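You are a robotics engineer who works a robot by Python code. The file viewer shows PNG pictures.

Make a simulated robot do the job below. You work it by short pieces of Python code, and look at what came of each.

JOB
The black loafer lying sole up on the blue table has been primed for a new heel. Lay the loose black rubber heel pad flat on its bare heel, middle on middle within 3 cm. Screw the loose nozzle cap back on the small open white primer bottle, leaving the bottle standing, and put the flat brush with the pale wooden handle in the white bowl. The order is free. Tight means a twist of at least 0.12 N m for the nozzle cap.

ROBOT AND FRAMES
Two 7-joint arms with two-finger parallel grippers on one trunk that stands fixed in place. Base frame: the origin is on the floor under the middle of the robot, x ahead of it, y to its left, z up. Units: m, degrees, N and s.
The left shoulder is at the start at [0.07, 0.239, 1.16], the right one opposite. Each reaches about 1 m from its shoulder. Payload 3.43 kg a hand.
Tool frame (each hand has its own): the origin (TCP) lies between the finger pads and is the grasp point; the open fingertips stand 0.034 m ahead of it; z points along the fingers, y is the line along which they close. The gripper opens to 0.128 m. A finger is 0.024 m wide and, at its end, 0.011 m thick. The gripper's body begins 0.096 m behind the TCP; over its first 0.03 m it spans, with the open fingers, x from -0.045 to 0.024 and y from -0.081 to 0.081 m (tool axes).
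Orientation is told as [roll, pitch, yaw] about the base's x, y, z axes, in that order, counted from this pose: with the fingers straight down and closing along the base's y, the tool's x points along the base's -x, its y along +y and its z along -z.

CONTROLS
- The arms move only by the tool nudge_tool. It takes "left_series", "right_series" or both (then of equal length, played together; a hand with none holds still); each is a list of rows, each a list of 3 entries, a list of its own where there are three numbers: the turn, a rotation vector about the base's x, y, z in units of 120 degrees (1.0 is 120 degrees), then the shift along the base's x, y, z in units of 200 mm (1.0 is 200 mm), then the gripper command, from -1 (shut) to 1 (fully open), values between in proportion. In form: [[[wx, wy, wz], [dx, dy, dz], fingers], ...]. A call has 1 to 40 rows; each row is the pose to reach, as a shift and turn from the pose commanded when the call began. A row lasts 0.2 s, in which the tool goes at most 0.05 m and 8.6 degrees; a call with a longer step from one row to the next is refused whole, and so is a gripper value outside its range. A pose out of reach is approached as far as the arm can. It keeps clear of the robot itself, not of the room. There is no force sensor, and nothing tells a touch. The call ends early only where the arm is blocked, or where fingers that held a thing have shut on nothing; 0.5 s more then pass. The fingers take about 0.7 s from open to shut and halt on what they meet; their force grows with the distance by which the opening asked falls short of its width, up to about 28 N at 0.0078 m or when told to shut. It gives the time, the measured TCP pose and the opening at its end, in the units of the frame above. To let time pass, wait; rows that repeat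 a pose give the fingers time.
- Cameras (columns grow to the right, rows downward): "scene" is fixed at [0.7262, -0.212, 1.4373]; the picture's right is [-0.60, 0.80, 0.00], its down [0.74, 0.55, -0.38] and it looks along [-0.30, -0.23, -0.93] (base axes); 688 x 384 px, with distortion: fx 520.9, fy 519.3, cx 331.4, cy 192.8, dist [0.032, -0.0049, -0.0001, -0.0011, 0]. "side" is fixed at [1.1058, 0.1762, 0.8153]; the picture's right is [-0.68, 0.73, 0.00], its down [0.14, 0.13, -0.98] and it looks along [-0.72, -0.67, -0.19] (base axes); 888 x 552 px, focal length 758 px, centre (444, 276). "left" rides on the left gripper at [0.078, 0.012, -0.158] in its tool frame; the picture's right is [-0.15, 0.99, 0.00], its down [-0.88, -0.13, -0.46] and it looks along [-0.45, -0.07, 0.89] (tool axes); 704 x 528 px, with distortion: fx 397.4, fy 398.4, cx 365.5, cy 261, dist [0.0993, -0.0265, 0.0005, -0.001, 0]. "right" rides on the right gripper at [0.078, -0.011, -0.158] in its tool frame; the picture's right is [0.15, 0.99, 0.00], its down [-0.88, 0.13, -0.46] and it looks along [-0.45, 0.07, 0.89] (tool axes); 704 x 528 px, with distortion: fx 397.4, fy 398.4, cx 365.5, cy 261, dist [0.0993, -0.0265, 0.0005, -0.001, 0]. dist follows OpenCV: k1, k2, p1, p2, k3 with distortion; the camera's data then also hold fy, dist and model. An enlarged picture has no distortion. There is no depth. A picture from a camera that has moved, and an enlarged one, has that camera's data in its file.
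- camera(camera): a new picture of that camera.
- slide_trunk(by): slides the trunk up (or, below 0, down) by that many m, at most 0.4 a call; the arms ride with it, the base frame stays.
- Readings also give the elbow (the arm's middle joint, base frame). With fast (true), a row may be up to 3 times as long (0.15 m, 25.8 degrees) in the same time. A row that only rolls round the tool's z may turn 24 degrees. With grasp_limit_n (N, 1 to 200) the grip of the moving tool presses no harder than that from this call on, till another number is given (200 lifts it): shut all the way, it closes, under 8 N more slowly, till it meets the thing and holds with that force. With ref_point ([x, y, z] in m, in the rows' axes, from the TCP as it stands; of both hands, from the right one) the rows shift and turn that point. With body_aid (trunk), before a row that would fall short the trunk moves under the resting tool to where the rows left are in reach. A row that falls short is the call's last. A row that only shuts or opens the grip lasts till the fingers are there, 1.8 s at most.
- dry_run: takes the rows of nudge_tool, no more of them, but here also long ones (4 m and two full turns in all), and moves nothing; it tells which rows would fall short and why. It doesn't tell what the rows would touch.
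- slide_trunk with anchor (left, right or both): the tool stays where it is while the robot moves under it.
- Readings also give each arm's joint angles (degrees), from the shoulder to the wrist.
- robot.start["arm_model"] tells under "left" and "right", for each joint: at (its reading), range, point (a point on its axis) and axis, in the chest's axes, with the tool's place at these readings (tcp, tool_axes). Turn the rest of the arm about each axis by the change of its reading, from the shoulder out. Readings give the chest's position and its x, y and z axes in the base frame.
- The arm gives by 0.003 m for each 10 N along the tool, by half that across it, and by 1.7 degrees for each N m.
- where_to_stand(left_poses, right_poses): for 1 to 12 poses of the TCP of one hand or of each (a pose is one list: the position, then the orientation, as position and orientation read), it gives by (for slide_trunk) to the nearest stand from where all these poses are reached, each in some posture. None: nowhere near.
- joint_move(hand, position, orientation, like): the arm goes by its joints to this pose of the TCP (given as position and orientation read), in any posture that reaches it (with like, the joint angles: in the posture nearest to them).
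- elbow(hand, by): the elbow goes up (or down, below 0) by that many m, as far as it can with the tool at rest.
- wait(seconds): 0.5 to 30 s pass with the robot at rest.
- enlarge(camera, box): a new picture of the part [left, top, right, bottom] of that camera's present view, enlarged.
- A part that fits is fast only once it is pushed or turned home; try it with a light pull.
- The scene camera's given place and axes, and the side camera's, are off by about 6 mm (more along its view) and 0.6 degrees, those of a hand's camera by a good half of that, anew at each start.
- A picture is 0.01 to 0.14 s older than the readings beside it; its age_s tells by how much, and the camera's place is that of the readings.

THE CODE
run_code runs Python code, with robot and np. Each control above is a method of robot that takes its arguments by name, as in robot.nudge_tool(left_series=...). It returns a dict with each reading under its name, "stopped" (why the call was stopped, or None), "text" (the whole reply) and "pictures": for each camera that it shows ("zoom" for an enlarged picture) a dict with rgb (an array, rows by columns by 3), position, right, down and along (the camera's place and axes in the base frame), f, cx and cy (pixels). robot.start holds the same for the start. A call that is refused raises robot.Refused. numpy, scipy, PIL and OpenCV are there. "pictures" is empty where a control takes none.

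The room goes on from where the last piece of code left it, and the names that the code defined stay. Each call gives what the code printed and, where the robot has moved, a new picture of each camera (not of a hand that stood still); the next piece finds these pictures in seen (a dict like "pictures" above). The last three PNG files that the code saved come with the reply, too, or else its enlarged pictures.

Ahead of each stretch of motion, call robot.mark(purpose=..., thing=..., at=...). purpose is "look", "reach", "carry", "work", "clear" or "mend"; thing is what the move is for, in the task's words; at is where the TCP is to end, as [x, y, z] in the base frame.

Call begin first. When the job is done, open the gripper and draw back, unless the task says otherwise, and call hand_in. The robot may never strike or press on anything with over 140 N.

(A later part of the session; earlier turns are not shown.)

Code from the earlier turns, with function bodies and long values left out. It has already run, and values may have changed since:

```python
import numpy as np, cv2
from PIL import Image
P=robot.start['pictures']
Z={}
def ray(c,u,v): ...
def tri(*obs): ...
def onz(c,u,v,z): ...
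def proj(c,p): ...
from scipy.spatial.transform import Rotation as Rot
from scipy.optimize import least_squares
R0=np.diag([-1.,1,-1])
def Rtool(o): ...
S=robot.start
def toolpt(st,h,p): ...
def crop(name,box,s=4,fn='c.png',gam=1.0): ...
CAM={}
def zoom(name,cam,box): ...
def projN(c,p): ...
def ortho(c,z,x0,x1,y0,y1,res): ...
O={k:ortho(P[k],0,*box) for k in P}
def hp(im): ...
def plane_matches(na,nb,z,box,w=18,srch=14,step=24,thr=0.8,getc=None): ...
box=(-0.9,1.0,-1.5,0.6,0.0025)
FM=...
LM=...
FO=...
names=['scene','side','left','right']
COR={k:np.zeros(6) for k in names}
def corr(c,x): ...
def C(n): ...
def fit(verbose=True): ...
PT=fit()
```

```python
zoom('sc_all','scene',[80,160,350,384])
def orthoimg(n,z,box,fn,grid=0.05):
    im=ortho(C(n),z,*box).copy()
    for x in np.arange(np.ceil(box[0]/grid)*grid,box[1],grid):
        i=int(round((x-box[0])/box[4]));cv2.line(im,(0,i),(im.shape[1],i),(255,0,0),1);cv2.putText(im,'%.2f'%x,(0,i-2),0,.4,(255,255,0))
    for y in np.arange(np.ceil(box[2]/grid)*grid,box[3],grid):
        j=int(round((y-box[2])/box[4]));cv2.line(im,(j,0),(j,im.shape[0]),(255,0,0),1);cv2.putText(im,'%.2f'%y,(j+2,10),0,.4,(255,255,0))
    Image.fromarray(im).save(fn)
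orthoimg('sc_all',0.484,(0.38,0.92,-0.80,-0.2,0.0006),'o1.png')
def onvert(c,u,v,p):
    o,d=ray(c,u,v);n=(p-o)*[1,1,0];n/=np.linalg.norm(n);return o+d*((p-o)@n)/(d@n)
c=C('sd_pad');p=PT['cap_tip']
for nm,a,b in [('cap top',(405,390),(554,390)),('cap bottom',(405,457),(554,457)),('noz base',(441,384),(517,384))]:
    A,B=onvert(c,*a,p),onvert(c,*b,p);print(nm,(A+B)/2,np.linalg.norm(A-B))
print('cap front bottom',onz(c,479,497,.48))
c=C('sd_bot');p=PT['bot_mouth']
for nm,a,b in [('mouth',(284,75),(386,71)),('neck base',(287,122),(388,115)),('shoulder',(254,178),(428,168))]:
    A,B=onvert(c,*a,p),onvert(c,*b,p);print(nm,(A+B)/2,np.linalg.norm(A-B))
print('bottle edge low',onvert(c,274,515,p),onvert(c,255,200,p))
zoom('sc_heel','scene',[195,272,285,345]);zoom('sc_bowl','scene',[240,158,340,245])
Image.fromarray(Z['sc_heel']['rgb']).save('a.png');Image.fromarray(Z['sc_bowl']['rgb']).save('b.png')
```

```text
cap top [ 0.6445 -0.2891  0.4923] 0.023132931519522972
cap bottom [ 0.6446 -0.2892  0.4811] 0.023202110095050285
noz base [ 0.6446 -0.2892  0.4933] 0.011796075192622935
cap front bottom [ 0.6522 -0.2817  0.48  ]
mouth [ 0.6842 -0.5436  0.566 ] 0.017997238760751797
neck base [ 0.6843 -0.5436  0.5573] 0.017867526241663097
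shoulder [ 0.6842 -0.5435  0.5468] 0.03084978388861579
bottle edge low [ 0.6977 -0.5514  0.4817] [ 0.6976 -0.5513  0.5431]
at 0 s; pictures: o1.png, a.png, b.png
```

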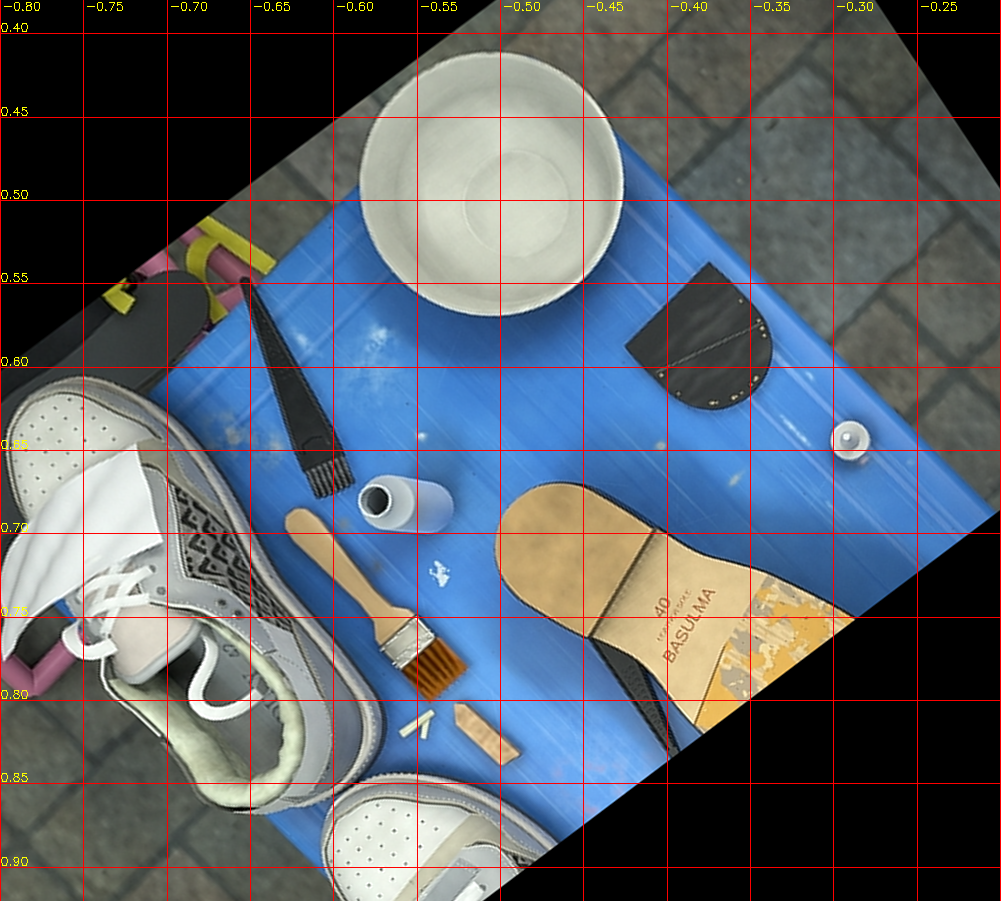

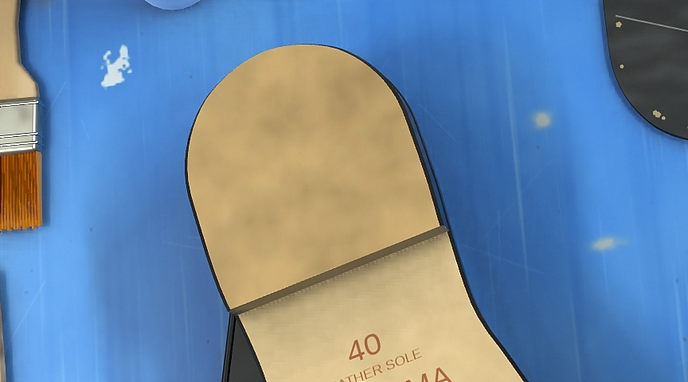

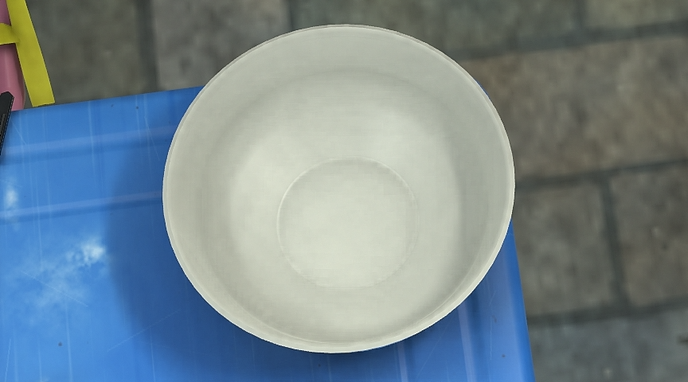

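```python
def T(*o): return tri(*[(C(n),u,v) for n,u,v in o])
h1,e1=T(('sc_heel',231,310),('sd_bot',305,361));h2,e2=T(('sc_heel',441,225),('sd_bot',763,317));print(h1,e1,h2,e2,np.linalg.norm(h1-h2))
# heel outline in scene
hs=[(231,310),(205,245),(189,185),(190,140),(205,100),(232,69),(268,50),(310,44),(348,54),(381,79),(403,112),(422,168),(441,225)]
hd=[(300,325),(303,268),(322,243),(365,218),(430,197),(500,185),(580,181),(650,187),(705,201),(740,225),(755,270)]
from scipy.interpolate import splprep,splev
tck,_=splprep(np.array(hs).T,s=3);hs2=np.array(splev(np.linspace(0,1,300),tck)).T
hm=(h1+h2)/2;hw=(h2-h1)/np.linalg.norm(h2-h1);hl=np.cross([0,0,1],hw);hl/=np.linalg.norm(hl);print(hl)
def onpl(c,u,v,p,n):
    o,d=ray(c,u,v);return o+d*((p-o)@n)/(d@n)
for a in range(-8,9,1):
    l=hl*np.cos(np.radians(a))+np.array([0,0,np.sin(np.radians(a))]);n=np.cross(hw,l)
    pts=np.array([onpl(C('sc_heel'),u,v,hm,n) for u,v in hs2]);uv=projN(C('sd_bot'),pts)
    print(a,round(np.mean([np.linalg.norm(uv-q,axis=1).min() for q in hd]),1),((pts-hm)@l).max().round(4))
# bowl
bs=[('sc_bowl',163,195),('sc_bowl',515,180),('sc_bowl',335,353),('sc_bowl',340,24),('sd_bowl',63,183),('sd_bowl',796,160),('sd_bowl',450,58),('sd_bowl',400,285),('r0',87,175),('r0',421,195),('r0',270,332)]
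def rr(x): return [np.linalg.norm(onz(C(n),u,v,x[2])[:2]-x[:2])-x[3] for n,u,v in bs]
so=least_squares(rr,[.5,-.49,.53,.075]);print('bowl',so.x,so.fun);bowl=so.x
print('bowl floor',T(('sc_bowl',346,224),('r0',272,146)))
# brush
for nm,o in dict(f1=[('sc_bot',174,238),('sd_brush',331,272)],f2=[('sc_bot',233,233),('sd_brush',501,272)],g1=[('sc_bot',172,274),('sd_brush',298,317)],g2=[('sc_bot',234,269),('sd_brush',463,317)],end=[('sc_bot',208,44),('sd_brush',603,77)]).items(): print(nm,*T(*o))
for a,b in [((188,70),(230,68)),((190,120),(226,118)),((193,170),(221,168)),((192,200),(220,198))]:
    A,B=onz(C('sc_bot'),*a,.485),onz(C('sc_bot'),*b,.485);print((A+B)/2,np.linalg.norm(A-B))
# pad
ps=[(227,46),(228,90),(233,130),(248,162),(275,182),(310,187),(345,177),(372,152),(384,115),(380,70),(371,27)]
pp=np.array([onz(C('sc_pad'),u,v,.4842) for u,v in ps]);pm=(pp[0]+pp[-1])/2;pw=(pp[-1]-pp[0]);pw/=np.linalg.norm(pw);pl=np.cross(pw,[0,0,1])
print(pm,pl,np.degrees(np.arctan2(pl[1],pl[0])),np.degrees(np.arctan2(hl[1],hl[0])));print(np.c_[(pp-pm)@pw,(pp-pm)@pl])
zoom('sd_sn','side',[20,320,260,480])
```

```text
[ 0.7595 -0.4278  0.5622] [0.2, 0.2] [ 0.6995 -0.392   0.5619] [0.1, 0.1] 0.06989052314979384
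[-0.5122 -0.8589  0.    ]
-8 39.6 0.0785
-7 34.6 0.0779
-6 29.7 0.0773
-5 25.0 0.0768
-4 20.4 0.0763
-3 15.9 0.0759
-2 11.6 0.0754
-1 7.4 0.075
0 3.5 0.0746
1 1.2 0.0743
2 4.5 0.074
3 8.1 0.0737
4 11.6 0.0734
5 15.0 0.0731
6 18.3 0.0729
7 21.5 0.0727
8 24.6 0.0725
bowl [ 0.5027 -0.489   0.5353  0.075 ] [-0.0001 -0.0001  0.0001 -0.0003 -0.     -0.0003  0.0008  0.0008 -0.0003
 -0.0002 -0.0005]
bowl floor (array([ 0.5033, -0.4896,  0.4846]), [0.3, 0.3])
f1 [ 0.7688 -0.5705  0.4877] [0.6, 0.6]
f2 [ 0.7491 -0.5488  0.4879] [0.3, 0.3]
g1 [ 0.7812 -0.5591  0.4868] [0.2, 0.2]
g2 [ 0.7618 -0.5371  0.4871] [0.1, 0.1]
end [ 0.6876 -0.6246  0.4865] [0.0, 0.0]
[ 0.6967 -0.6159  0.485 ] 0.020869379234955705
[ 0.7156 -0.5986  0.485 ] 0.017708615545276987
[ 0.7341 -0.5817  0.485 ] 0.013632430077869401
[ 0.7452 -0.5719  0.485 ] 0.013555536765996497
[ 0.5622 -0.3999  0.4842] [ 0.7112  0.703  -0.    ] 44.67111037762667 -120.80993998698673
[[-0.0357 -0.    ]
 [-0.0375  0.0219]
 [-0.0371  0.0417]
 [-0.0315  0.0581]
 [-0.0197  0.0694]
 [-0.0034  0.074 ]
 [ 0.0138  0.0715]
 [ 0.0282  0.0613]
 [ 0.0363  0.0443]
 [ 0.0373  0.022 ]
 [ 0.0357 -0.    ]]
at 0 s; pictures: 024_zoom.png
```

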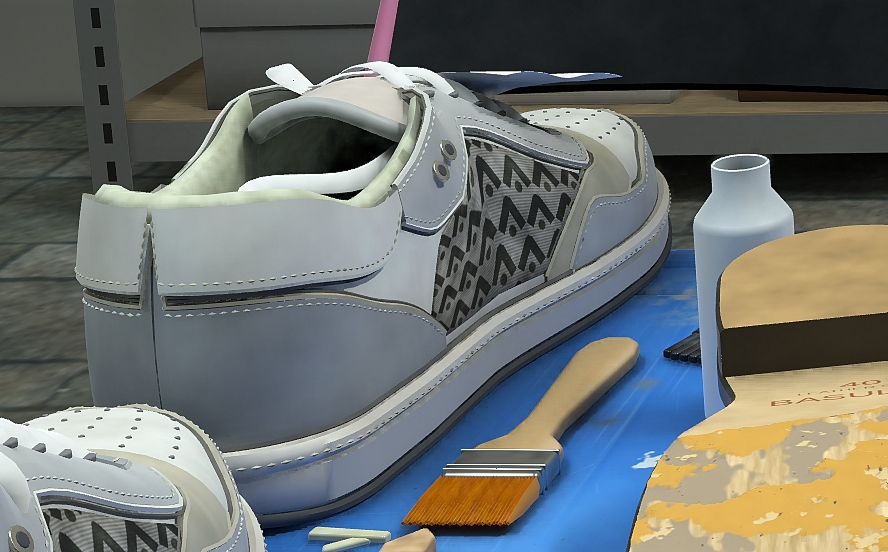

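```python
AM=S['arm_model']
def fk(h,q,chest=np.array([0.0034,-0.0029,1.1593]),full=False):
    m=AM[h];Rr=np.eye(3);t=np.zeros(3);pts=[]
    for i in range(7):
        a=np.array(m['axis'][i]);a=a/np.linalg.norm(a);p=np.array(m['point'][i])
        pts.append(Rr@p+t+chest)
        Ri=Rot.from_rotvec(a*np.radians(q[i]-m['at'][i])).as_matrix()
        t=Rr@(p-Ri@p)+t;Rr=Rr@Ri
    P_=Rr@np.array(m['tcp'])+t+chest;Rt=Rr@np.array(m['tool_axes']).T
    return (P_,Rt,pts) if full else (P_,Rt)
for e in [2,10,15,20,25,30,35,40,50,60]:
    q=list(AM['left']['at']);q[3]=e;_,_,pts=fk('left',q,full=True);print(e,np.linalg.norm(pts[5]-pts[1]))
print(S['left_position'],S['left_orientation'],S['left_joint angles'])
def eul(Rm): return Rot.from_matrix(Rm@R0.T).as_euler('xyz',degrees=True)
def Rside(az,tilt):
    a,t=np.radians([az,tilt]);z=np.array([np.cos(a)*np.cos(t),np.sin(a)*np.cos(t),-np.sin(t)]);x=np.array([np.cos(a)*np.sin(t),np.sin(a)*np.sin(t),np.cos(t)])
    return np.stack([x,np.cross(z,x),z],1)
B=np.array([0.6843,-0.5436,0.523])
for az,tilt in [(-52,15),(-52,22),(-52,28),(-52,33),(-42,22),(-42,26)]:
    Rm=Rside(az,tilt);p=B-Rm[:,2]*0.022
    r=robot.where_to_stand(left_poses=[list(p)+list(eul(Rm))],right_poses=[[.6843,-.5436,.592,0,0,0]])
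    print(az,tilt,eul(Rm),r['text'])
zoom('sd_g','side',[440,0,680,150]);zoom('sc_g','scene',[320,0,480,100])
```

```text
2 0.7659502408763851
10 0.7677425864522909
15 0.7669901419461748
20 0.7647984667663358
25 0.7611719122638109
30 0.7561176831618261
35 0.7496458302025437
40 0.7417692402714792
50 0.7218675043686169
60 0.6965718069165565
[0.5179, -0.0733, 0.8165] [0.1, 0.1, 0.1] [55.1, 2.6, -63.2, 98.7, 55.4, -115.3, 79.5]
-52 15 [  0.  75. 128.] by: None
-52 22 [  0.  68. 128.] by: None
-52 28 [  0.  62. 128.] by: None
-52 33 [  0.  57. 128.] by: None
-42 22 [ -0.  68. 138.] by: None
-42 26 [  0.  64. 138.] by: None
at 0 s; pictures: scene, side, 031_zoom.png, 032_zoom.png
```

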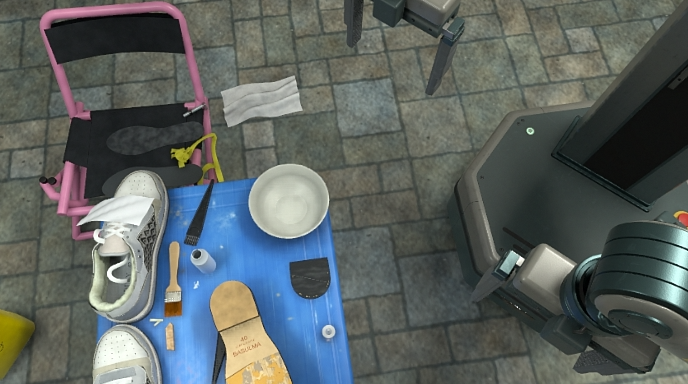

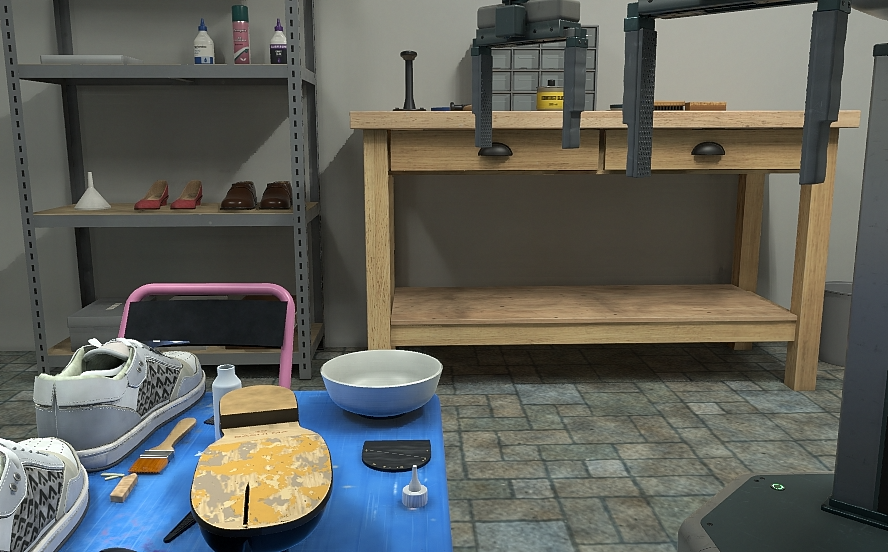

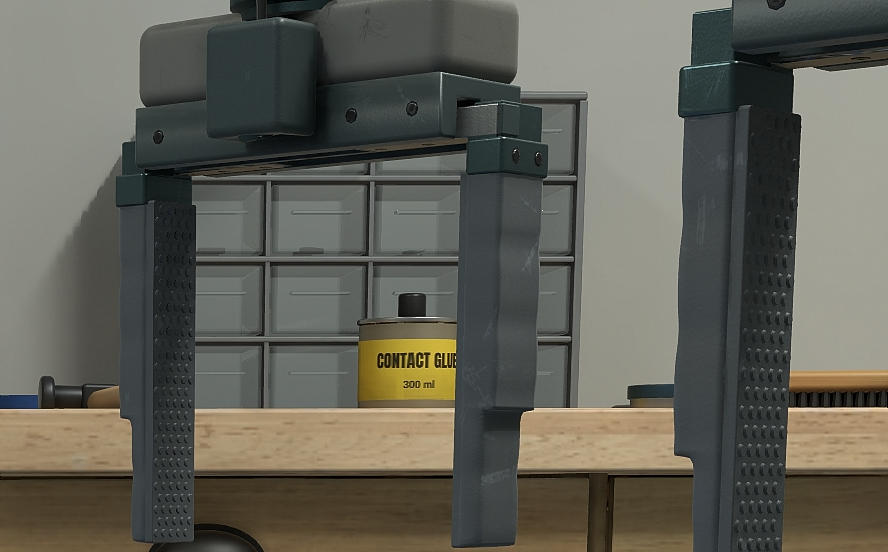

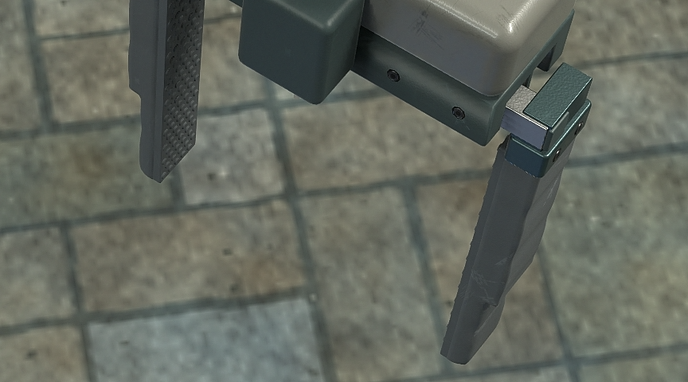

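```python
def wts(l=None,r=None):
    kw={}
    if l: kw['left_poses']=[[float(x) for x in p] for p in l]
    if r: kw['right_poses']=[[float(x) for x in p] for p in r]
    return robot.where_to_stand(**kw)['text']
print('right only',wts(r=[[.6843,-.5436,.592,0,0,0]]),wts(r=[[.73,-.585,.516,0,0,42]]),wts(r=[[.588,-.374,.515,0,0,45]]))
u=np.array([-.617,.787,0])
for d in [0,0.02,0.04,0.08,0.12,0.16,0.19]:
    out=[]
    for az,tilt in [(-52,10),(-52,22),(-52,32),(-52,42)]:
        Rm=Rside(az,tilt);p=B+u*d-Rm[:,2]*0.022
        out.append((wts(l=[list(p)+list(eul(Rm))]),wts(l=[list(p)+list(eul(Rm))],r=[[*(B+u*d)[:2],.592,0,0,0]])))
    print(d,out)
```

```text
right only by: -0.3 by: None by: -0.1
0 [('by: None', 'by: None'), ('by: None', 'by: None'), ('by: None', 'by: None'), ('by: None', 'by: None')]
0.02 [('by: None', 'by: None'), ('by: None', 'by: None'), ('by: None', 'by: None'), ('by: None', 'by: None')]
0.04 [('by: None', 'by: None'), ('by: None', 'by: None'), ('by: None', 'by: None'), ('by: None', 'by: None')]
0.08 [('by: -0.5', 'by: -0.4'), ('by: -0.5', 'by: -0.4'), ('by: None', 'by: None'), ('by: None', 'by: None')]
0.12 [('by: -0.6', 'by: -0.5'), ('by: -0.5', 'by: -0.5'), ('by: -0.5', 'by: -0.5'), ('by: None', 'by: None')]
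0.16 [('by: -0.4', 'by: -0.4'), ('by: -0.4', 'by: -0.4'), ('by: -0.5', 'by: -0.5'), ('by: -0.4', 'by: -0.4')]
0.19 [('by: -0.4', 'by: -0.4'), ('by: -0.3', 'by: -0.3'), ('by: -0.3', 'by: -0.3'), ('by: -0.4', 'by: -0.4')]
at 0 s; pictures: scene, side
```

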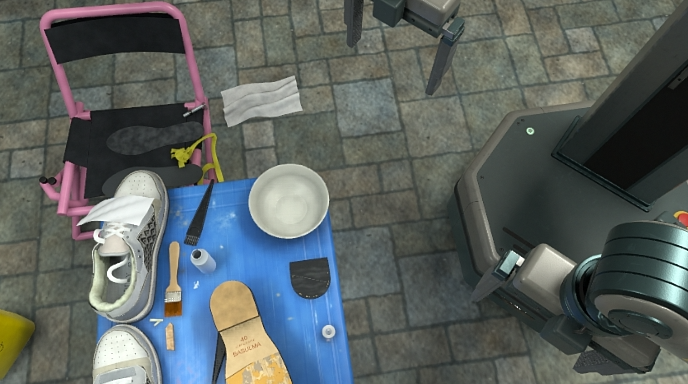

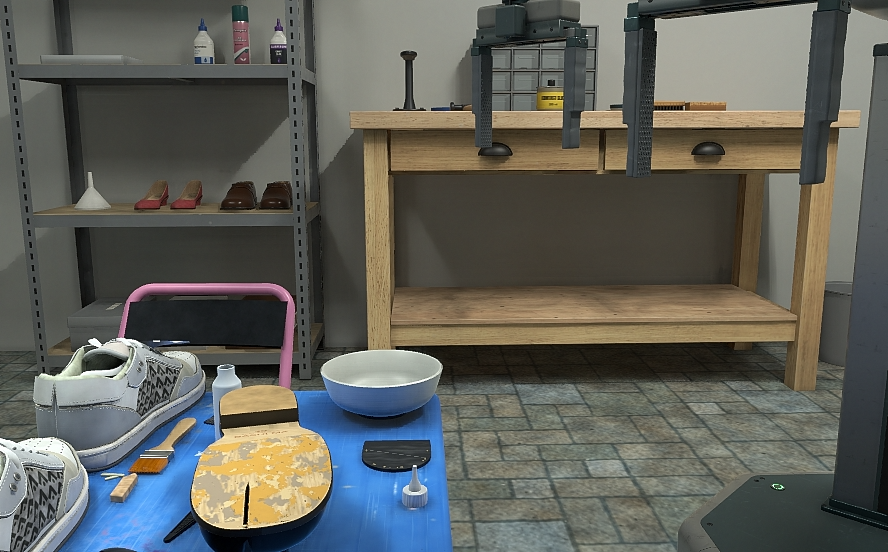

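```python
CMD={h:[np.array(S[h+'_position']),Rtool([0,0,0]),1.0] for h in('left','right')}
def row(h,p,Rm,g):
    p0,Rc,_=CMD[h]
    return [[float(x) for x in np.degrees(Rot.from_matrix(Rm@Rc.T).as_rotvec())/120],[float(x) for x in (np.array(p)-p0)/0.2],float(g)]
for dz in [0.36,0.4]:
    rows=[row('right',[.62,-.52,.6+dz],Rtool([0,0,42]),0),row('right',[.70,-.58,.55+dz],Rtool([0,0,42]),0),row('right',[.715,-.6,.516+dz],Rtool([0,0,42]),0),row('right',[.735,-.582,.516+dz],Rtool([0,0,42]),0),row('right',[.75,-.582,.516+dz],Rtool([0,0,42]),0)]
    print(robot.dry_run(right_series=rows)['text'])
for tilt in [20,28]:
    Rm=Rside(-52,tilt);dz=0.47
    rows=[row('left',B+u*d-Rm[:,2]*.022+[0,0,dz],Rm,0) for d in [.2,.1,.06,.04,.02,0.01,0]]
    print(robot.dry_run(left_series=rows)['text'])
```

```text
every row is in reach
every row is in reach
left hand would fall short: row 1, 2, 3, 4, 5, 6, 7 (row 1: the arm would meet the robot's body; short by 0.055 m and 21.0 degrees; no clear posture reaches the last pose from here; with body_aid the robot looks for a place from which the rows are in reach)
left hand would fall short: row 1, 2, 3, 4, 5, 6, 7 (row 1: the arm would meet the robot's body; short by 0.062 m and 24.0 degrees; no clear posture reaches the last pose from here; with body_aid the robot looks for a place from which the rows are in reach)
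at 0 s; pictures: scene, side
```

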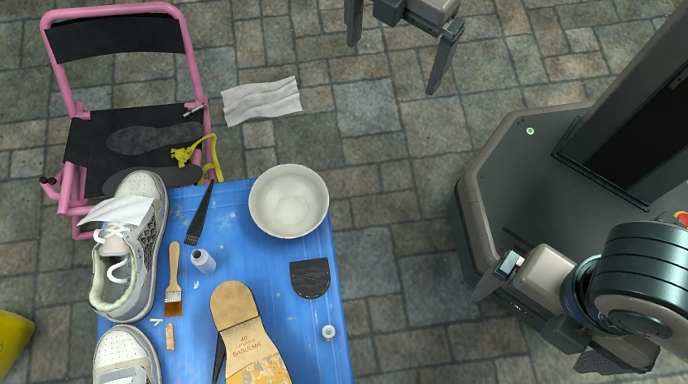

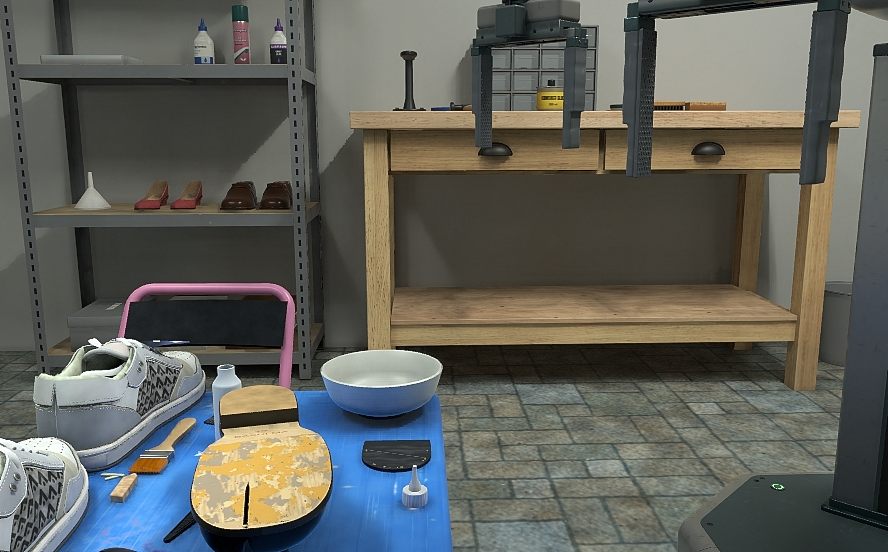

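```python
# gripper geometry from the two views (right hand at start)
def intool(p,h='right',st=S): return Rtool(st[h+'_orientation']).T@(p-np.array(st[h+'_position']))
for nm,o in dict(rail_lo=[('sd_g',443,134),('sc_g',489,146)],rail_hi=[('sd_g',443,73),('sc_g',497,113)],bump=[('sd_g',283,131),('sc_g',320,104)],carr=[('sd_g',520,106),('sc_g',549,116)]).items():
    p,e=T(*o);print(nm,intool(p),e)
c=C('sd_R')
for uv in [(122,372),(120,175),(102,170),(103,20)]:
    print(uv,intool(onpl(c,*uv,toolpt(S,'right',[-.0115,0,0]),np.array([1.,0,0]))))
def boxpts(x0,x1,y0,y1,z0,z1,s=.005):
    g=[np.linspace(a,b,max(2,int(abs(b-a)/s)+1)) for a,b in((x0,x1),(y0,y1),(z0,z1))]
    return np.stack(np.meshgrid(*g),-1).reshape(-1,3)
def cylpts(c,r,z0,z1,s=.005):
    a=np.linspace(0,2*np.pi,max(8,int(2*np.pi*r/s)));return np.array([[c[0]+r*np.cos(t),c[1]+r*np.sin(t),z] for t in a for z in np.linspace(z0,z1,max(2,int((z1-z0)/s)+1))])
def hand(gap):
    g=gap/2;f=np.vstack([boxpts(-.012,.012,g,g+.011,-.012,.034),boxpts(-.012,.012,g,g+.018,-.096,-.012)])
    return dict(fing=np.vstack([f,f*[1,-1,1]]),rail=boxpts(-.024,.024,-.068,.068,-.116,-.096),bump=boxpts(-.045,-.02,-.02,.02,-.135,-.096),hous=boxpts(-.028,.028,-.068,.068,-.15,-.116),cam=boxpts(.04,.105,-.04,.04,-.195,-.145),wr=cylpts((0,0),.05,-.28,-.15))
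from scipy.spatial import cKDTree
hpts=np.array([onz(C('sc_heel'),u_,v,.5625) for u_,v in hs2[::6]]);hc=hm+hl*.037
heelP=np.vstack([(hc+(hpts-hc)*s)*[1,1,0]+[0,0,z] for s in(1.04,.8,.6,.3) for z in np.arange(.5,.568,.006)])
sole=np.array([hm-hl*a+hw*b+[0,0,z] for a in np.arange(0,.2,.005) for b in np.linspace(-1,1,15)*(.037+min(a,.1)*.17) for z in(0,-.02)])
OB=dict(heel=cKDTree(np.vstack([heelP,sole])),bowl=cKDTree(cylpts(bowl[:2],.075,.52,.5353,.003)))
def clear(p,Rm,gap,obs=None):
    out={}
    for k,v in hand(gap).items():
        W=v@Rm.T+p
        for o,t in (obs or OB).items():
            d=t.query(W)[0].min()
            if o not in out or d*1000<out[o][0]: out[o]=(round(float(d)*1000),k)
        d=W[:,2].min()-.48
        if 'table' not in out or d*1000<out['table'][0]: out['table']=(round(float(d)*1000),k)
    return out
FL=np.diag([-1.,-1,1])
for zg in(.523,.53):
  for az in(-52,-47,-42):
    for tilt in(20,24,28,32):
        Rm=Rside(az,tilt)@FL;p=np.array([.6843,-.5436,zg])-Rm[:,2]*.022;w=p-Rm[:,2]*.236
        print(zg,az,tilt,[round(np.linalg.norm(w-[.07,.239,zs]),3) for zs in(.76,.72,.68)],clear(p,Rm,.05))
for tilt in [24,28]:
    Rm=Rside(-48,tilt)@FL;dz=0.47
    ds=[.2,.1,.06,.04,.02,0.01,0]
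    rows=[row('left',B+u*d-Rm[:,2]*.022+[0,0,dz],Rm,0) for d in ds]
    rr_=[row('right',[.6843,-.5436,.6+dz],Rtool([0,0,40]),-.6) for d in ds]
    print(robot.dry_run(left_series=rows,right_series=rr_)['text'])
```

```text
rail_lo [-0.0211  0.0647 -0.0966] [0.4, 0.4]
rail_hi [-0.0232  0.0654 -0.1149] [0.1, 0.1]
bump [-0.0411  0.0151 -0.0999] [0.2, 0.2]
carr [-0.0044  0.0784 -0.1047] [3.1, 3.1]
(122, 372) [-0.0116 -0.0743  0.0336]
(120, 175) [-0.0115 -0.0752 -0.0094]
(102, 170) [-0.0115 -0.0805 -0.0106]
(103, 20) [-0.0113 -0.0804 -0.0431]
0.523 -52 20 [np.float64(0.767), np.float64(0.76), np.float64(0.756)] {'heel': (2, 'fing'), 'bowl': (1, 'cam'), 'table': (1, 'cam')}
0.523 -52 24 [np.float64(0.771), np.float64(0.765), np.float64(0.761)] {'heel': (2, 'fing'), 'bowl': (1, 'cam'), 'table': (15, 'cam')}
0.523 -52 28 [np.float64(0.776), np.float64(0.771), np.float64(0.768)] {'heel': (2, 'fing'), 'bowl': (0, 'cam'), 'table': (27, 'fing')}
0.523 -52 32 [np.float64(0.783), np.float64(0.778), np.float64(0.776)] {'heel': (2, 'fing'), 'bowl': (3, 'cam'), 'table': (26, 'fing')}
0.523 -47 20 [np.float64(0.768), np.float64(0.761), np.float64(0.757)] {'heel': (7, 'fing'), 'bowl': (1, 'cam'), 'table': (1, 'cam')}
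0.523 -47 24 [np.float64(0.772), np.float64(0.766), np.float64(0.762)] {'heel': (7, 'fing'), 'bowl': (1, 'cam'), 'table': (15, 'cam')}
0.523 -47 28 [np.float64(0.777), np.float64(0.772), np.float64(0.769)] {'heel': (7, 'fing'), 'bowl': (0, 'cam'), 'table': (27, 'fing')}
0.523 -47 32 [np.float64(0.784), np.float64(0.779), np.float64(0.777)] {'heel': (7, 'fing'), 'bowl': (1, 'cam'), 'table': (26, 'fing')}
0.523 -42 20 [np.float64(0.772), np.float64(0.765), np.float64(0.76)] {'heel': (12, 'fing'), 'bowl': (0, 'cam'), 'table': (1, 'cam')}
0.523 -42 24 [np.float64(0.775), np.float64(0.769), np.float64(0.766)] {'heel': (12, 'fing'), 'bowl': (1, 'cam'), 'table': (15, 'cam')}
0.523 -42 28 [np.float64(0.78), np.float64(0.775), np.float64(0.772)] {'heel': (12, 'fing'), 'bowl': (1, 'cam'), 'table': (27, 'fing')}
0.523 -42 32 [np.float64(0.787), np.float64(0.783), np.float64(0.781)] {'heel': (12, 'fing'), 'bowl': (1, 'cam'), 'table': (26, 'fing')}
0.53 -52 20 [np.float64(0.766), np.float64(0.759), np.float64(0.755)] {'heel': (2, 'fing'), 'bowl': (1, 'cam'), 'table': (8, 'cam')}
0.53 -52 24 [np.float64(0.769), np.float64(0.764), np.float64(0.761)] {'heel': (2, 'fing'), 'bowl': (0, 'cam'), 'table': (22, 'cam')}
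0.53 -52 28 [np.float64(0.775), np.float64(0.77), np.float64(0.768)] {'heel': (2, 'fing'), 'bowl': (2, 'cam'), 'table': (34, 'fing')}
0.53 -52 32 [np.float64(0.782), np.float64(0.778), np.float64(0.776)] {'heel': (2, 'fing'), 'bowl': (5, 'cam'), 'table': (33, 'fing')}
0.53 -47 20 [np.float64(0.767), np.float64(0.76), np.float64(0.756)] {'heel': (7, 'fing'), 'bowl': (0, 'cam'), 'table': (8, 'cam')}
0.53 -47 24 [np.float64(0.771), np.float64(0.765), np.float64(0.762)] {'heel': (7, 'fing'), 'bowl': (0, 'cam'), 'table': (22, 'cam')}
0.53 -47 28 [np.float64(0.776), np.float64(0.771), np.float64(0.769)] {'heel': (7, 'fing'), 'bowl': (1, 'cam'), 'table': (34, 'fing')}
0.53 -47 32 [np.float64(0.783), np.float64(0.779), np.float64(0.777)] {'heel': (7, 'fing'), 'bowl': (1, 'cam'), 'table': (33, 'fing')}
0.53 -42 20 [np.float64(0.77), np.float64(0.764), np.float64(0.76)] {'heel': (12, 'fing'), 'bowl': (1, 'cam'), 'table': (8, 'cam')}
0.53 -42 24 [np.float64(0.774), np.float64(0.768), np.float64(0.765)] {'heel': (12, 'fing'), 'bowl': (1, 'cam'), 'table': (22, 'cam')}
0.53 -42 28 [np.float64(0.779), np.float64(0.775), np.float64(0.772)] {'heel': (12, 'fing'), 'bowl': (1, 'cam'), 'table': (34, 'fing')}
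0.53 -42 32 [np.float64(0.786), np.float64(0.782), np.float64(0.78)] {'heel': (12, 'fing'), 'bowl': (1, 'cam'), 'table': (33, 'fing')}
left hand would fall short: row 3, 4, 5, 6, 7 (row 3: joint 2 at its end (1 is at the shoulder); short by 0.027 m and 0.0 degrees; no clear posture reaches the last pose from here; with body_aid the robot looks for a place from which the rows are in reach)
left hand would fall short: row 3, 4, 5, 6, 7 (row 3: joint 2 at its end (1 is at the shoulder); short by 0.035 m and 0.0 degrees; no clear posture reaches the last pose from here; with body_aid the robot looks for a place from which the rows are in reach)
at 0 s; pictures: scene, side
```

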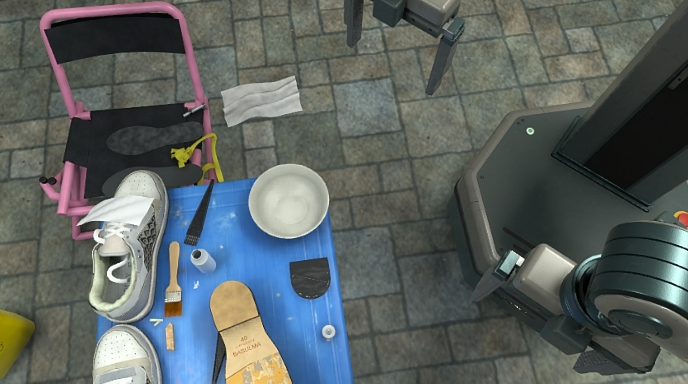

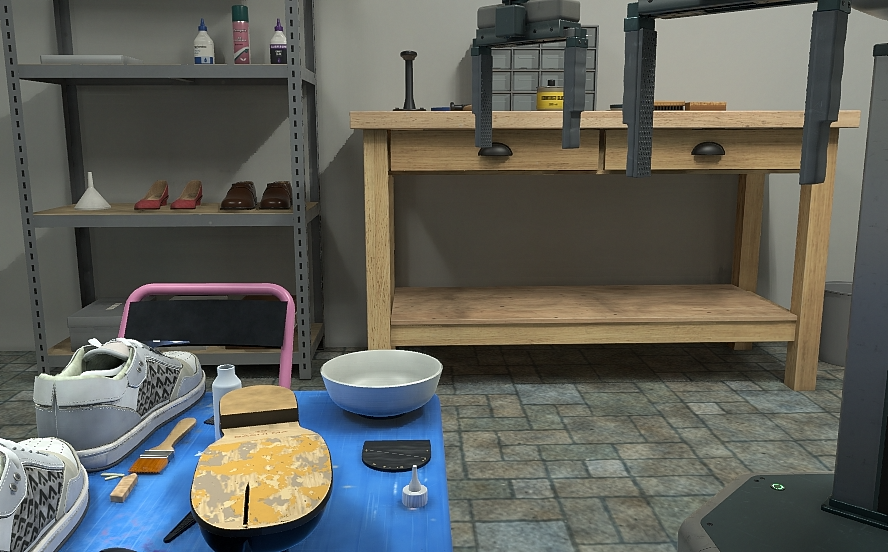

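```python
def RY(y,tilt=0): return Rtool([0,tilt,y])
padG=pm+pl*.033;heelG=hm+hl*.033;print(padG,heelG)
bA=np.array([0.6876,-0.6246,0.484]);bB=(PT['bristle1']+PT['bristle2'])/2;bd=(bB-bA)*[1,1,0];bd/=np.linalg.norm(bd);brG=bA+bd*.064;print(brG,np.degrees(np.arctan2(bd[1],bd[0])))
SP=np.array([.588,-.376,.48])
for dz in(.30,.34):
    W=[([*padG[:2],.565],RY(44.7)),([*padG[:2],.5145],RY(44.7)),([.6,-.39,.63],RY(-30)),([*heelG[:2],.63],RY(-120.8)),([*heelG[:2],.598],RY(-120.8)),([.72,-.5,.66],RY(-40)),([*brG[:2],.64],RY(42.3)),([*brG[:2],.515],RY(42.3)),([*brG[:2],.63],RY(42.3)),([.51,-.5,.62],RY(80,19)),([.51,-.5,.55],RY(80,19)),([.6,-.52,.64],RY(110)),([.6843,-.5436,.555],RY(140)),([*SP[:2],.555],RY(140)),([*SP[:2],.62],RY(140)),([.6446,-.2892,.516],RY(185)),([*SP[:2],.62],RY(185)),([*SP[:2],.59],RY(185)),([*SP[:2],.59],RY(90)),([*SP[:2],.59],RY(0)),([*SP[:2],.59],RY(-90)),([*SP[:2],.59],RY(-125))]
    rows=[row('right',np.array(p)+[0,0,dz],Rm,0) for p,Rm in W]
    print(dz,robot.dry_run(right_series=rows[:18])['text'])
    print(dz,robot.dry_run(right_series=rows[:1]+rows[9:])['text'])
    for az,tilt in[(-55,30),(-45,30)]:
        Rm=Rside(az,tilt)@FL;g=np.array([*SP[:2],.518+dz])-Rm[:,2]*.014
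        print('  left',az,robot.dry_run(left_series=[row('left',g-Rm[:,2]*.07,Rm,0),row('left',g,Rm,0)],right_series=[row('right',[*SP[:2],.63+dz],RY(100),-.6),row('right',[*SP[:2],.59+dz],RY(100),-.6)])['text'],clear(g-[0,0,dz],Rm,.06))
print(T(('sc1',100,140),('sd_sn',287,76)),T(('sc1',116,277),('sd_sn',149,210)))
for uv in [(375,62),(400,175),(300,195),(620,76)]: print(uv,onvert(C('sd_sn'),*uv,np.array([.76,-.67,0])))
c=C('sd_bowl')
for uv in [(63,183),(85,255),(105,315),(135,360),(185,402),(260,436)]:
    q=onvert(c,*uv,np.array([*bowl[:2],0]));print(np.linalg.norm(q[:2]-bowl[:2]),q[2])
```

```text
[ 0.5857 -0.3767  0.4842] [ 0.7126 -0.4382  0.562 ]
[ 0.7349 -0.5815  0.484 ] 42.34944834901888
0.3 right hand would fall short: row 16, 17, 18 (row 16: joint 6, 7 at its end (1 is at the shoulder); short by 0.017 m and 38.0 degrees; another posture of the arm reaches the last pose; with body_aid the robot looks for a place from which the rows are in reach)
0.3 right hand would fall short: row 8, 9, 10, 11 (row 8: joint 6, 7 at its end (1 is at the shoulder); short by 0.017 m and 38.0 degrees; another posture of the arm reaches the last pose; with body_aid the robot looks for a place from which the rows are in reach)
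  left -55 every row is in reach {'heel': (64, 'fing'), 'bowl': (21, 'fing'), 'table': (18, 'fing')}
  left -45 every row is in reach {'heel': (70, 'fing'), 'bowl': (24, 'fing'), 'table': (18, 'fing')}
0.34 right hand would fall short: row 16, 17, 18 (row 16: joint 6, 7 at its end (1 is at the shoulder); short by 0.019 m and 42.0 degrees; another posture of the arm reaches the last pose; with body_aid the robot looks for a place from which the rows are in reach)
0.34 right hand would fall short: row 8, 9, 10, 11 (row 8: joint 6, 7 at its end (1 is at the shoulder); short by 0.019 m and 42.0 degrees; another posture of the arm reaches the last pose; with body_aid the robot looks for a place from which the rows are in reach)
  left -55 every row is in reach {'heel': (64, 'fing'), 'bowl': (21, 'fing'), 'table': (18, 'fing')}
  left -45 every row is in reach {'heel': (70, 'fing'), 'bowl': (24, 'fing'), 'table': (18, 'fing')}
(array([ 0.7619, -0.6931,  0.582 ]), [1.4, 1.4]) (array([ 0.8503, -0.5744,  0.5844]), [0.4, 0.4])
(375, 62) [ 0.746  -0.6643  0.5892]
(400, 175) [ 0.7416 -0.6625  0.5495]
(300, 195) [ 0.7702 -0.6741  0.5468]
(620, 76) [ 0.6748 -0.6354  0.5751]
0.07521464447609724 0.5331584158555702
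0.07125823740653184 0.5176575689836352
0.06760113248087263 0.5046461608969988
0.06178517958265938 0.49473414763772505
0.05182793824347799 0.48528242833329566
0.036631544286825246 0.4773424055192807
at 0 s; pictures: scene, side
```

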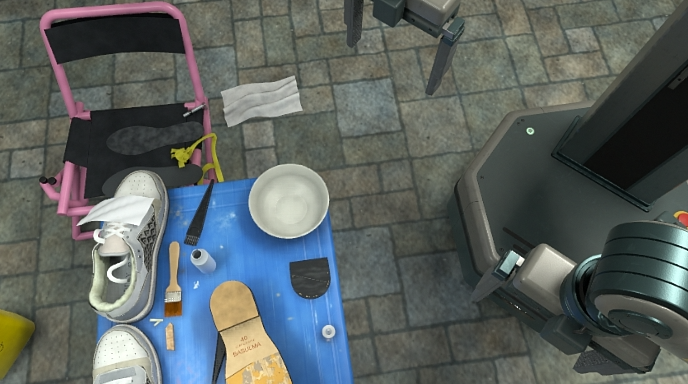

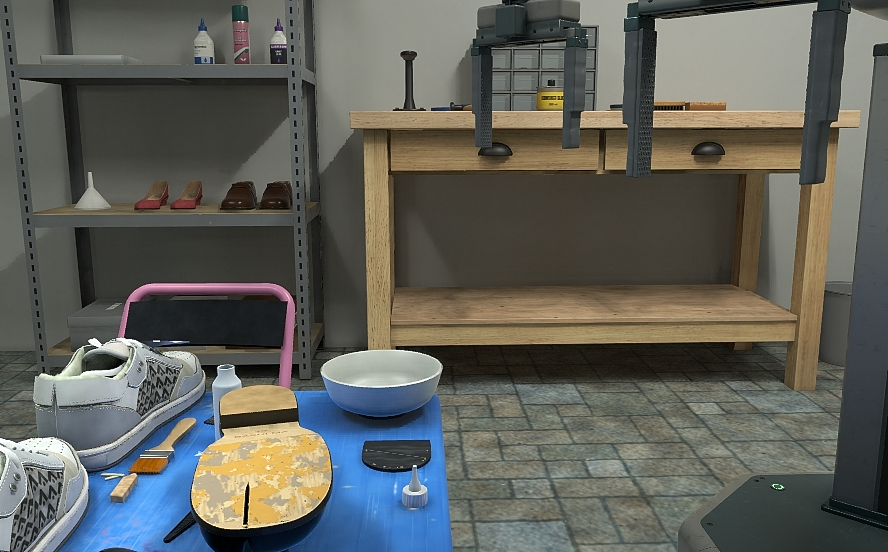

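```python
def mkrows(h,poses):
    p0,Rc,_=CMD[h];prev=np.zeros(3);rows=[]
    for p,Rm,gap in poses:
        v=np.degrees(Rot.from_matrix(Rm@Rc.T).as_rotvec());a=np.linalg.norm(v)
        if a>1e-6: v=min([v,v*(a-360)/a,v*(a+360)/a],key=lambda w:np.linalg.norm(w-prev))
        prev=v
        rows.append([[float(x) for x in v/120],[float(x) for x in (np.array(p)-p0)/.2],float(np.clip(gap/.064-1,-1,1))])
    return rows
for h in CMD: CMD[h][2]=0.128
def ss(t,a=0,b=1):
    t=np.clip((t-a)/(b-a),0,1);return t*t*(3-2*t)
def lin(t,a=0,b=1): return float(np.clip((t-a)/(b-a),0,1))
def curve(pts,r=0.03):
    pts=[np.array(p,float) for p in pts];out=[pts[0]]
    rs=r if hasattr(r,'__len__') else [r]*(len(pts)-2)
    for i in range(1,len(pts)-1):
        a,b,c=pts[i-1:i+2];la,lc=np.linalg.norm(a-b),np.linalg.norm(c-b)
        A=b+(a-b)/la*min(rs[i-1],la*(1 if i==1 else .5));Cc=b+(c-b)/lc*min(rs[i-1],lc*(1 if i==len(pts)-2 else .5))
        out+=[(1-t)**2*A+2*t*(1-t)*b+t*t*Cc for t in np.linspace(0,1,30)]
    out=np.array(out+[pts[-1]]);s=np.r_[0,np.cumsum(np.linalg.norm(np.diff(out,axis=0),axis=1)+1e-9)];s/=s[-1]
    return lambda t:np.array([np.interp(t,s,out[:,k]) for k in range(3)])
def sample(fs,v=.035,w=8.0,ease=(2,3)):
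    # fs: list of functions t->(p,R,gap); common timing, eased at both ends
    ts=np.linspace(0,1,401);cost=np.zeros(400)
    for f in fs:
        Q=[f(t) for t in ts]
        cost=np.maximum(cost,[max(np.linalg.norm(a[0]-b[0])/v,np.degrees(Rot.from_matrix(b[1]@a[1].T).magnitude())/w,1e-9) for a,b in zip(Q,Q[1:])])
    s=np.r_[0,np.cumsum(cost)];n=1
    while True:
        k=np.arange(n);sp=np.minimum(1,np.minimum((k+1)/(ease[0]+1),(n-k)/(ease[1]+1)))
        if sp.sum()>=s[-1]:break
        n+=1
    tt=np.interp(np.cumsum(sp)/sp.sum()*s[-1],s,ts)
    return [[f(t) for t in tt] for f in fs]
def slerp(A,B,t): return Rot.from_rotvec(Rot.from_matrix(B@A.T).as_rotvec()*t).as_matrix()@A
LAST=S
def show(r):
    print('t',r['clock'],'stopped',r['stopped'],'chest',r['chest position'])
    for h in('right','left'): print(' ',h,r[h+'_position'],r[h+'_orientation'],r[h+'_finger_gap'],r[h+'_joint angles'])
def go(right=None,left=None,dry=False,**kw):
    global LAST
    a={}
    if right: a['right_series']=mkrows('right',right)
    if left: a['left_series']=mkrows('left',left)
    if dry: t=robot.dry_run(**a)['text'];print(len(right or left),'rows:',t);return t.startswith('every row')
    r=robot.nudge_tool(**a,**kw);LAST=r
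    if right: CMD['right']=[np.array(right[-1][0],float),right[-1][1],right[-1][2]]
    if left: CMD['left']=[np.array(left[-1][0],float),left[-1][1],left[-1][2]]
    show(r)
    if r['stopped']: print(r['text']);raise RuntimeError('stopped')
    return r
def mark(p,t,at): robot.mark(purpose=p,thing=t,at=[float(x) for x in at])
for dz in(.30,.33):
    ps=[(np.array(p)+[0,0,dz],Rm,.05) for p,Rm in W]
    go(ps[:1]+ps[9:],dry=True)
p0=CMD['right'][0];p1=np.array([*padG[:2],.87])
f=lambda t:(p0+(p1-p0)*t,RY(44.7*t),.128+(.100-.128)*t)
path1,=sample([f]);go(path1,dry=True)
```

```text
14 rows: every row is in reach
14 rows: every row is in reach
11 rows: every row is in reach
at 0 s; pictures: scene, side
```

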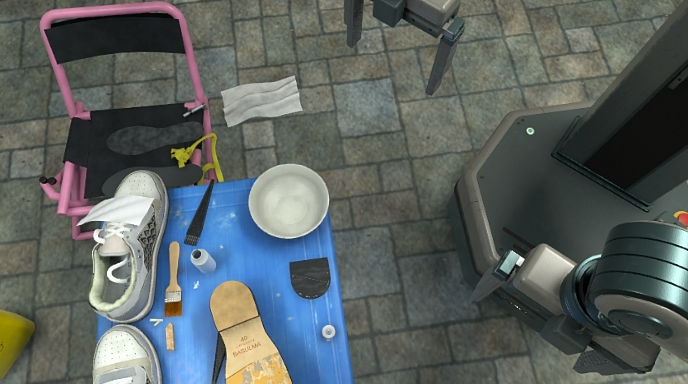

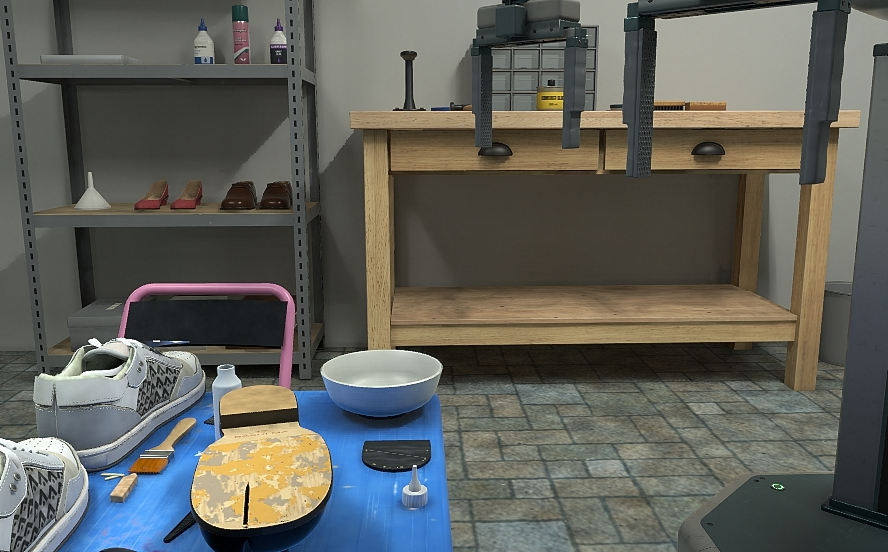

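```python
p1=np.array([*padG[:2],.86])
path1,=sample([f])
mark('reach','black rubber heel pad',[*padG[:2],.5147])
go(path1)
r=robot.slide_trunk(by=-0.31);LAST=r;show(r)
for h in CMD: CMD[h][0]=CMD[h][0]+[0,0,-.31]
print(CMD)
zoom('sd_a','side',[310,380,500,520]);zoom('r_a','right',[160,140,560,400])
```

```text
t 3.6 stopped None chest [0.0051, -0.0018, 1.1584]
  right [0.5826, -0.3765, 0.8608] [-0.2, 0.2, 44.7] 0.1011 [58.1, 53.9, -53.5, 103.6, 73.8, -103.4, -2.8]
  left [0.5182, -0.0734, 0.8165] [0.1, 0.1, 0.1] 0.1279 [55.2, 2.5, -63.1, 98.7, 55.4, -115.5, 79.7]
t 7.9 stopped None chest [0.0041, -0.0016, 0.8503]
  right [0.5843, -0.3751, 0.5528] [-0.2, 0.2, 44.6] 0.1011 [58.0, 53.7, -53.2, 103.4, 73.7, -103.6, -3.0]
  left [0.5161, -0.0736, 0.507] [0.1, 0.1, 0.1] 0.1279 [55.2, 2.5, -63.2, 98.6, 55.4, -115.4, 79.6]
{'left': [array([ 0.5179, -0.0733,  0.5065]), array([[-1.,  0.,  0.],
       [ 0.,  1.,  0.],
       [ 0.,  0., -1.]]), 0.128], 'right': [array([ 0.5857, -0.3767,  0.55  ]), array([[-0.7108, -0.7034,  0.    ],
       [-0.7034,  0.7108,  0.    ],
       [ 0.    ,  0.    , -1.    ]]), np.float64(0.1)]}
at 8 s; pictures: scene, right, left, side, 117_zoom.png, 118_zoom.png
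```

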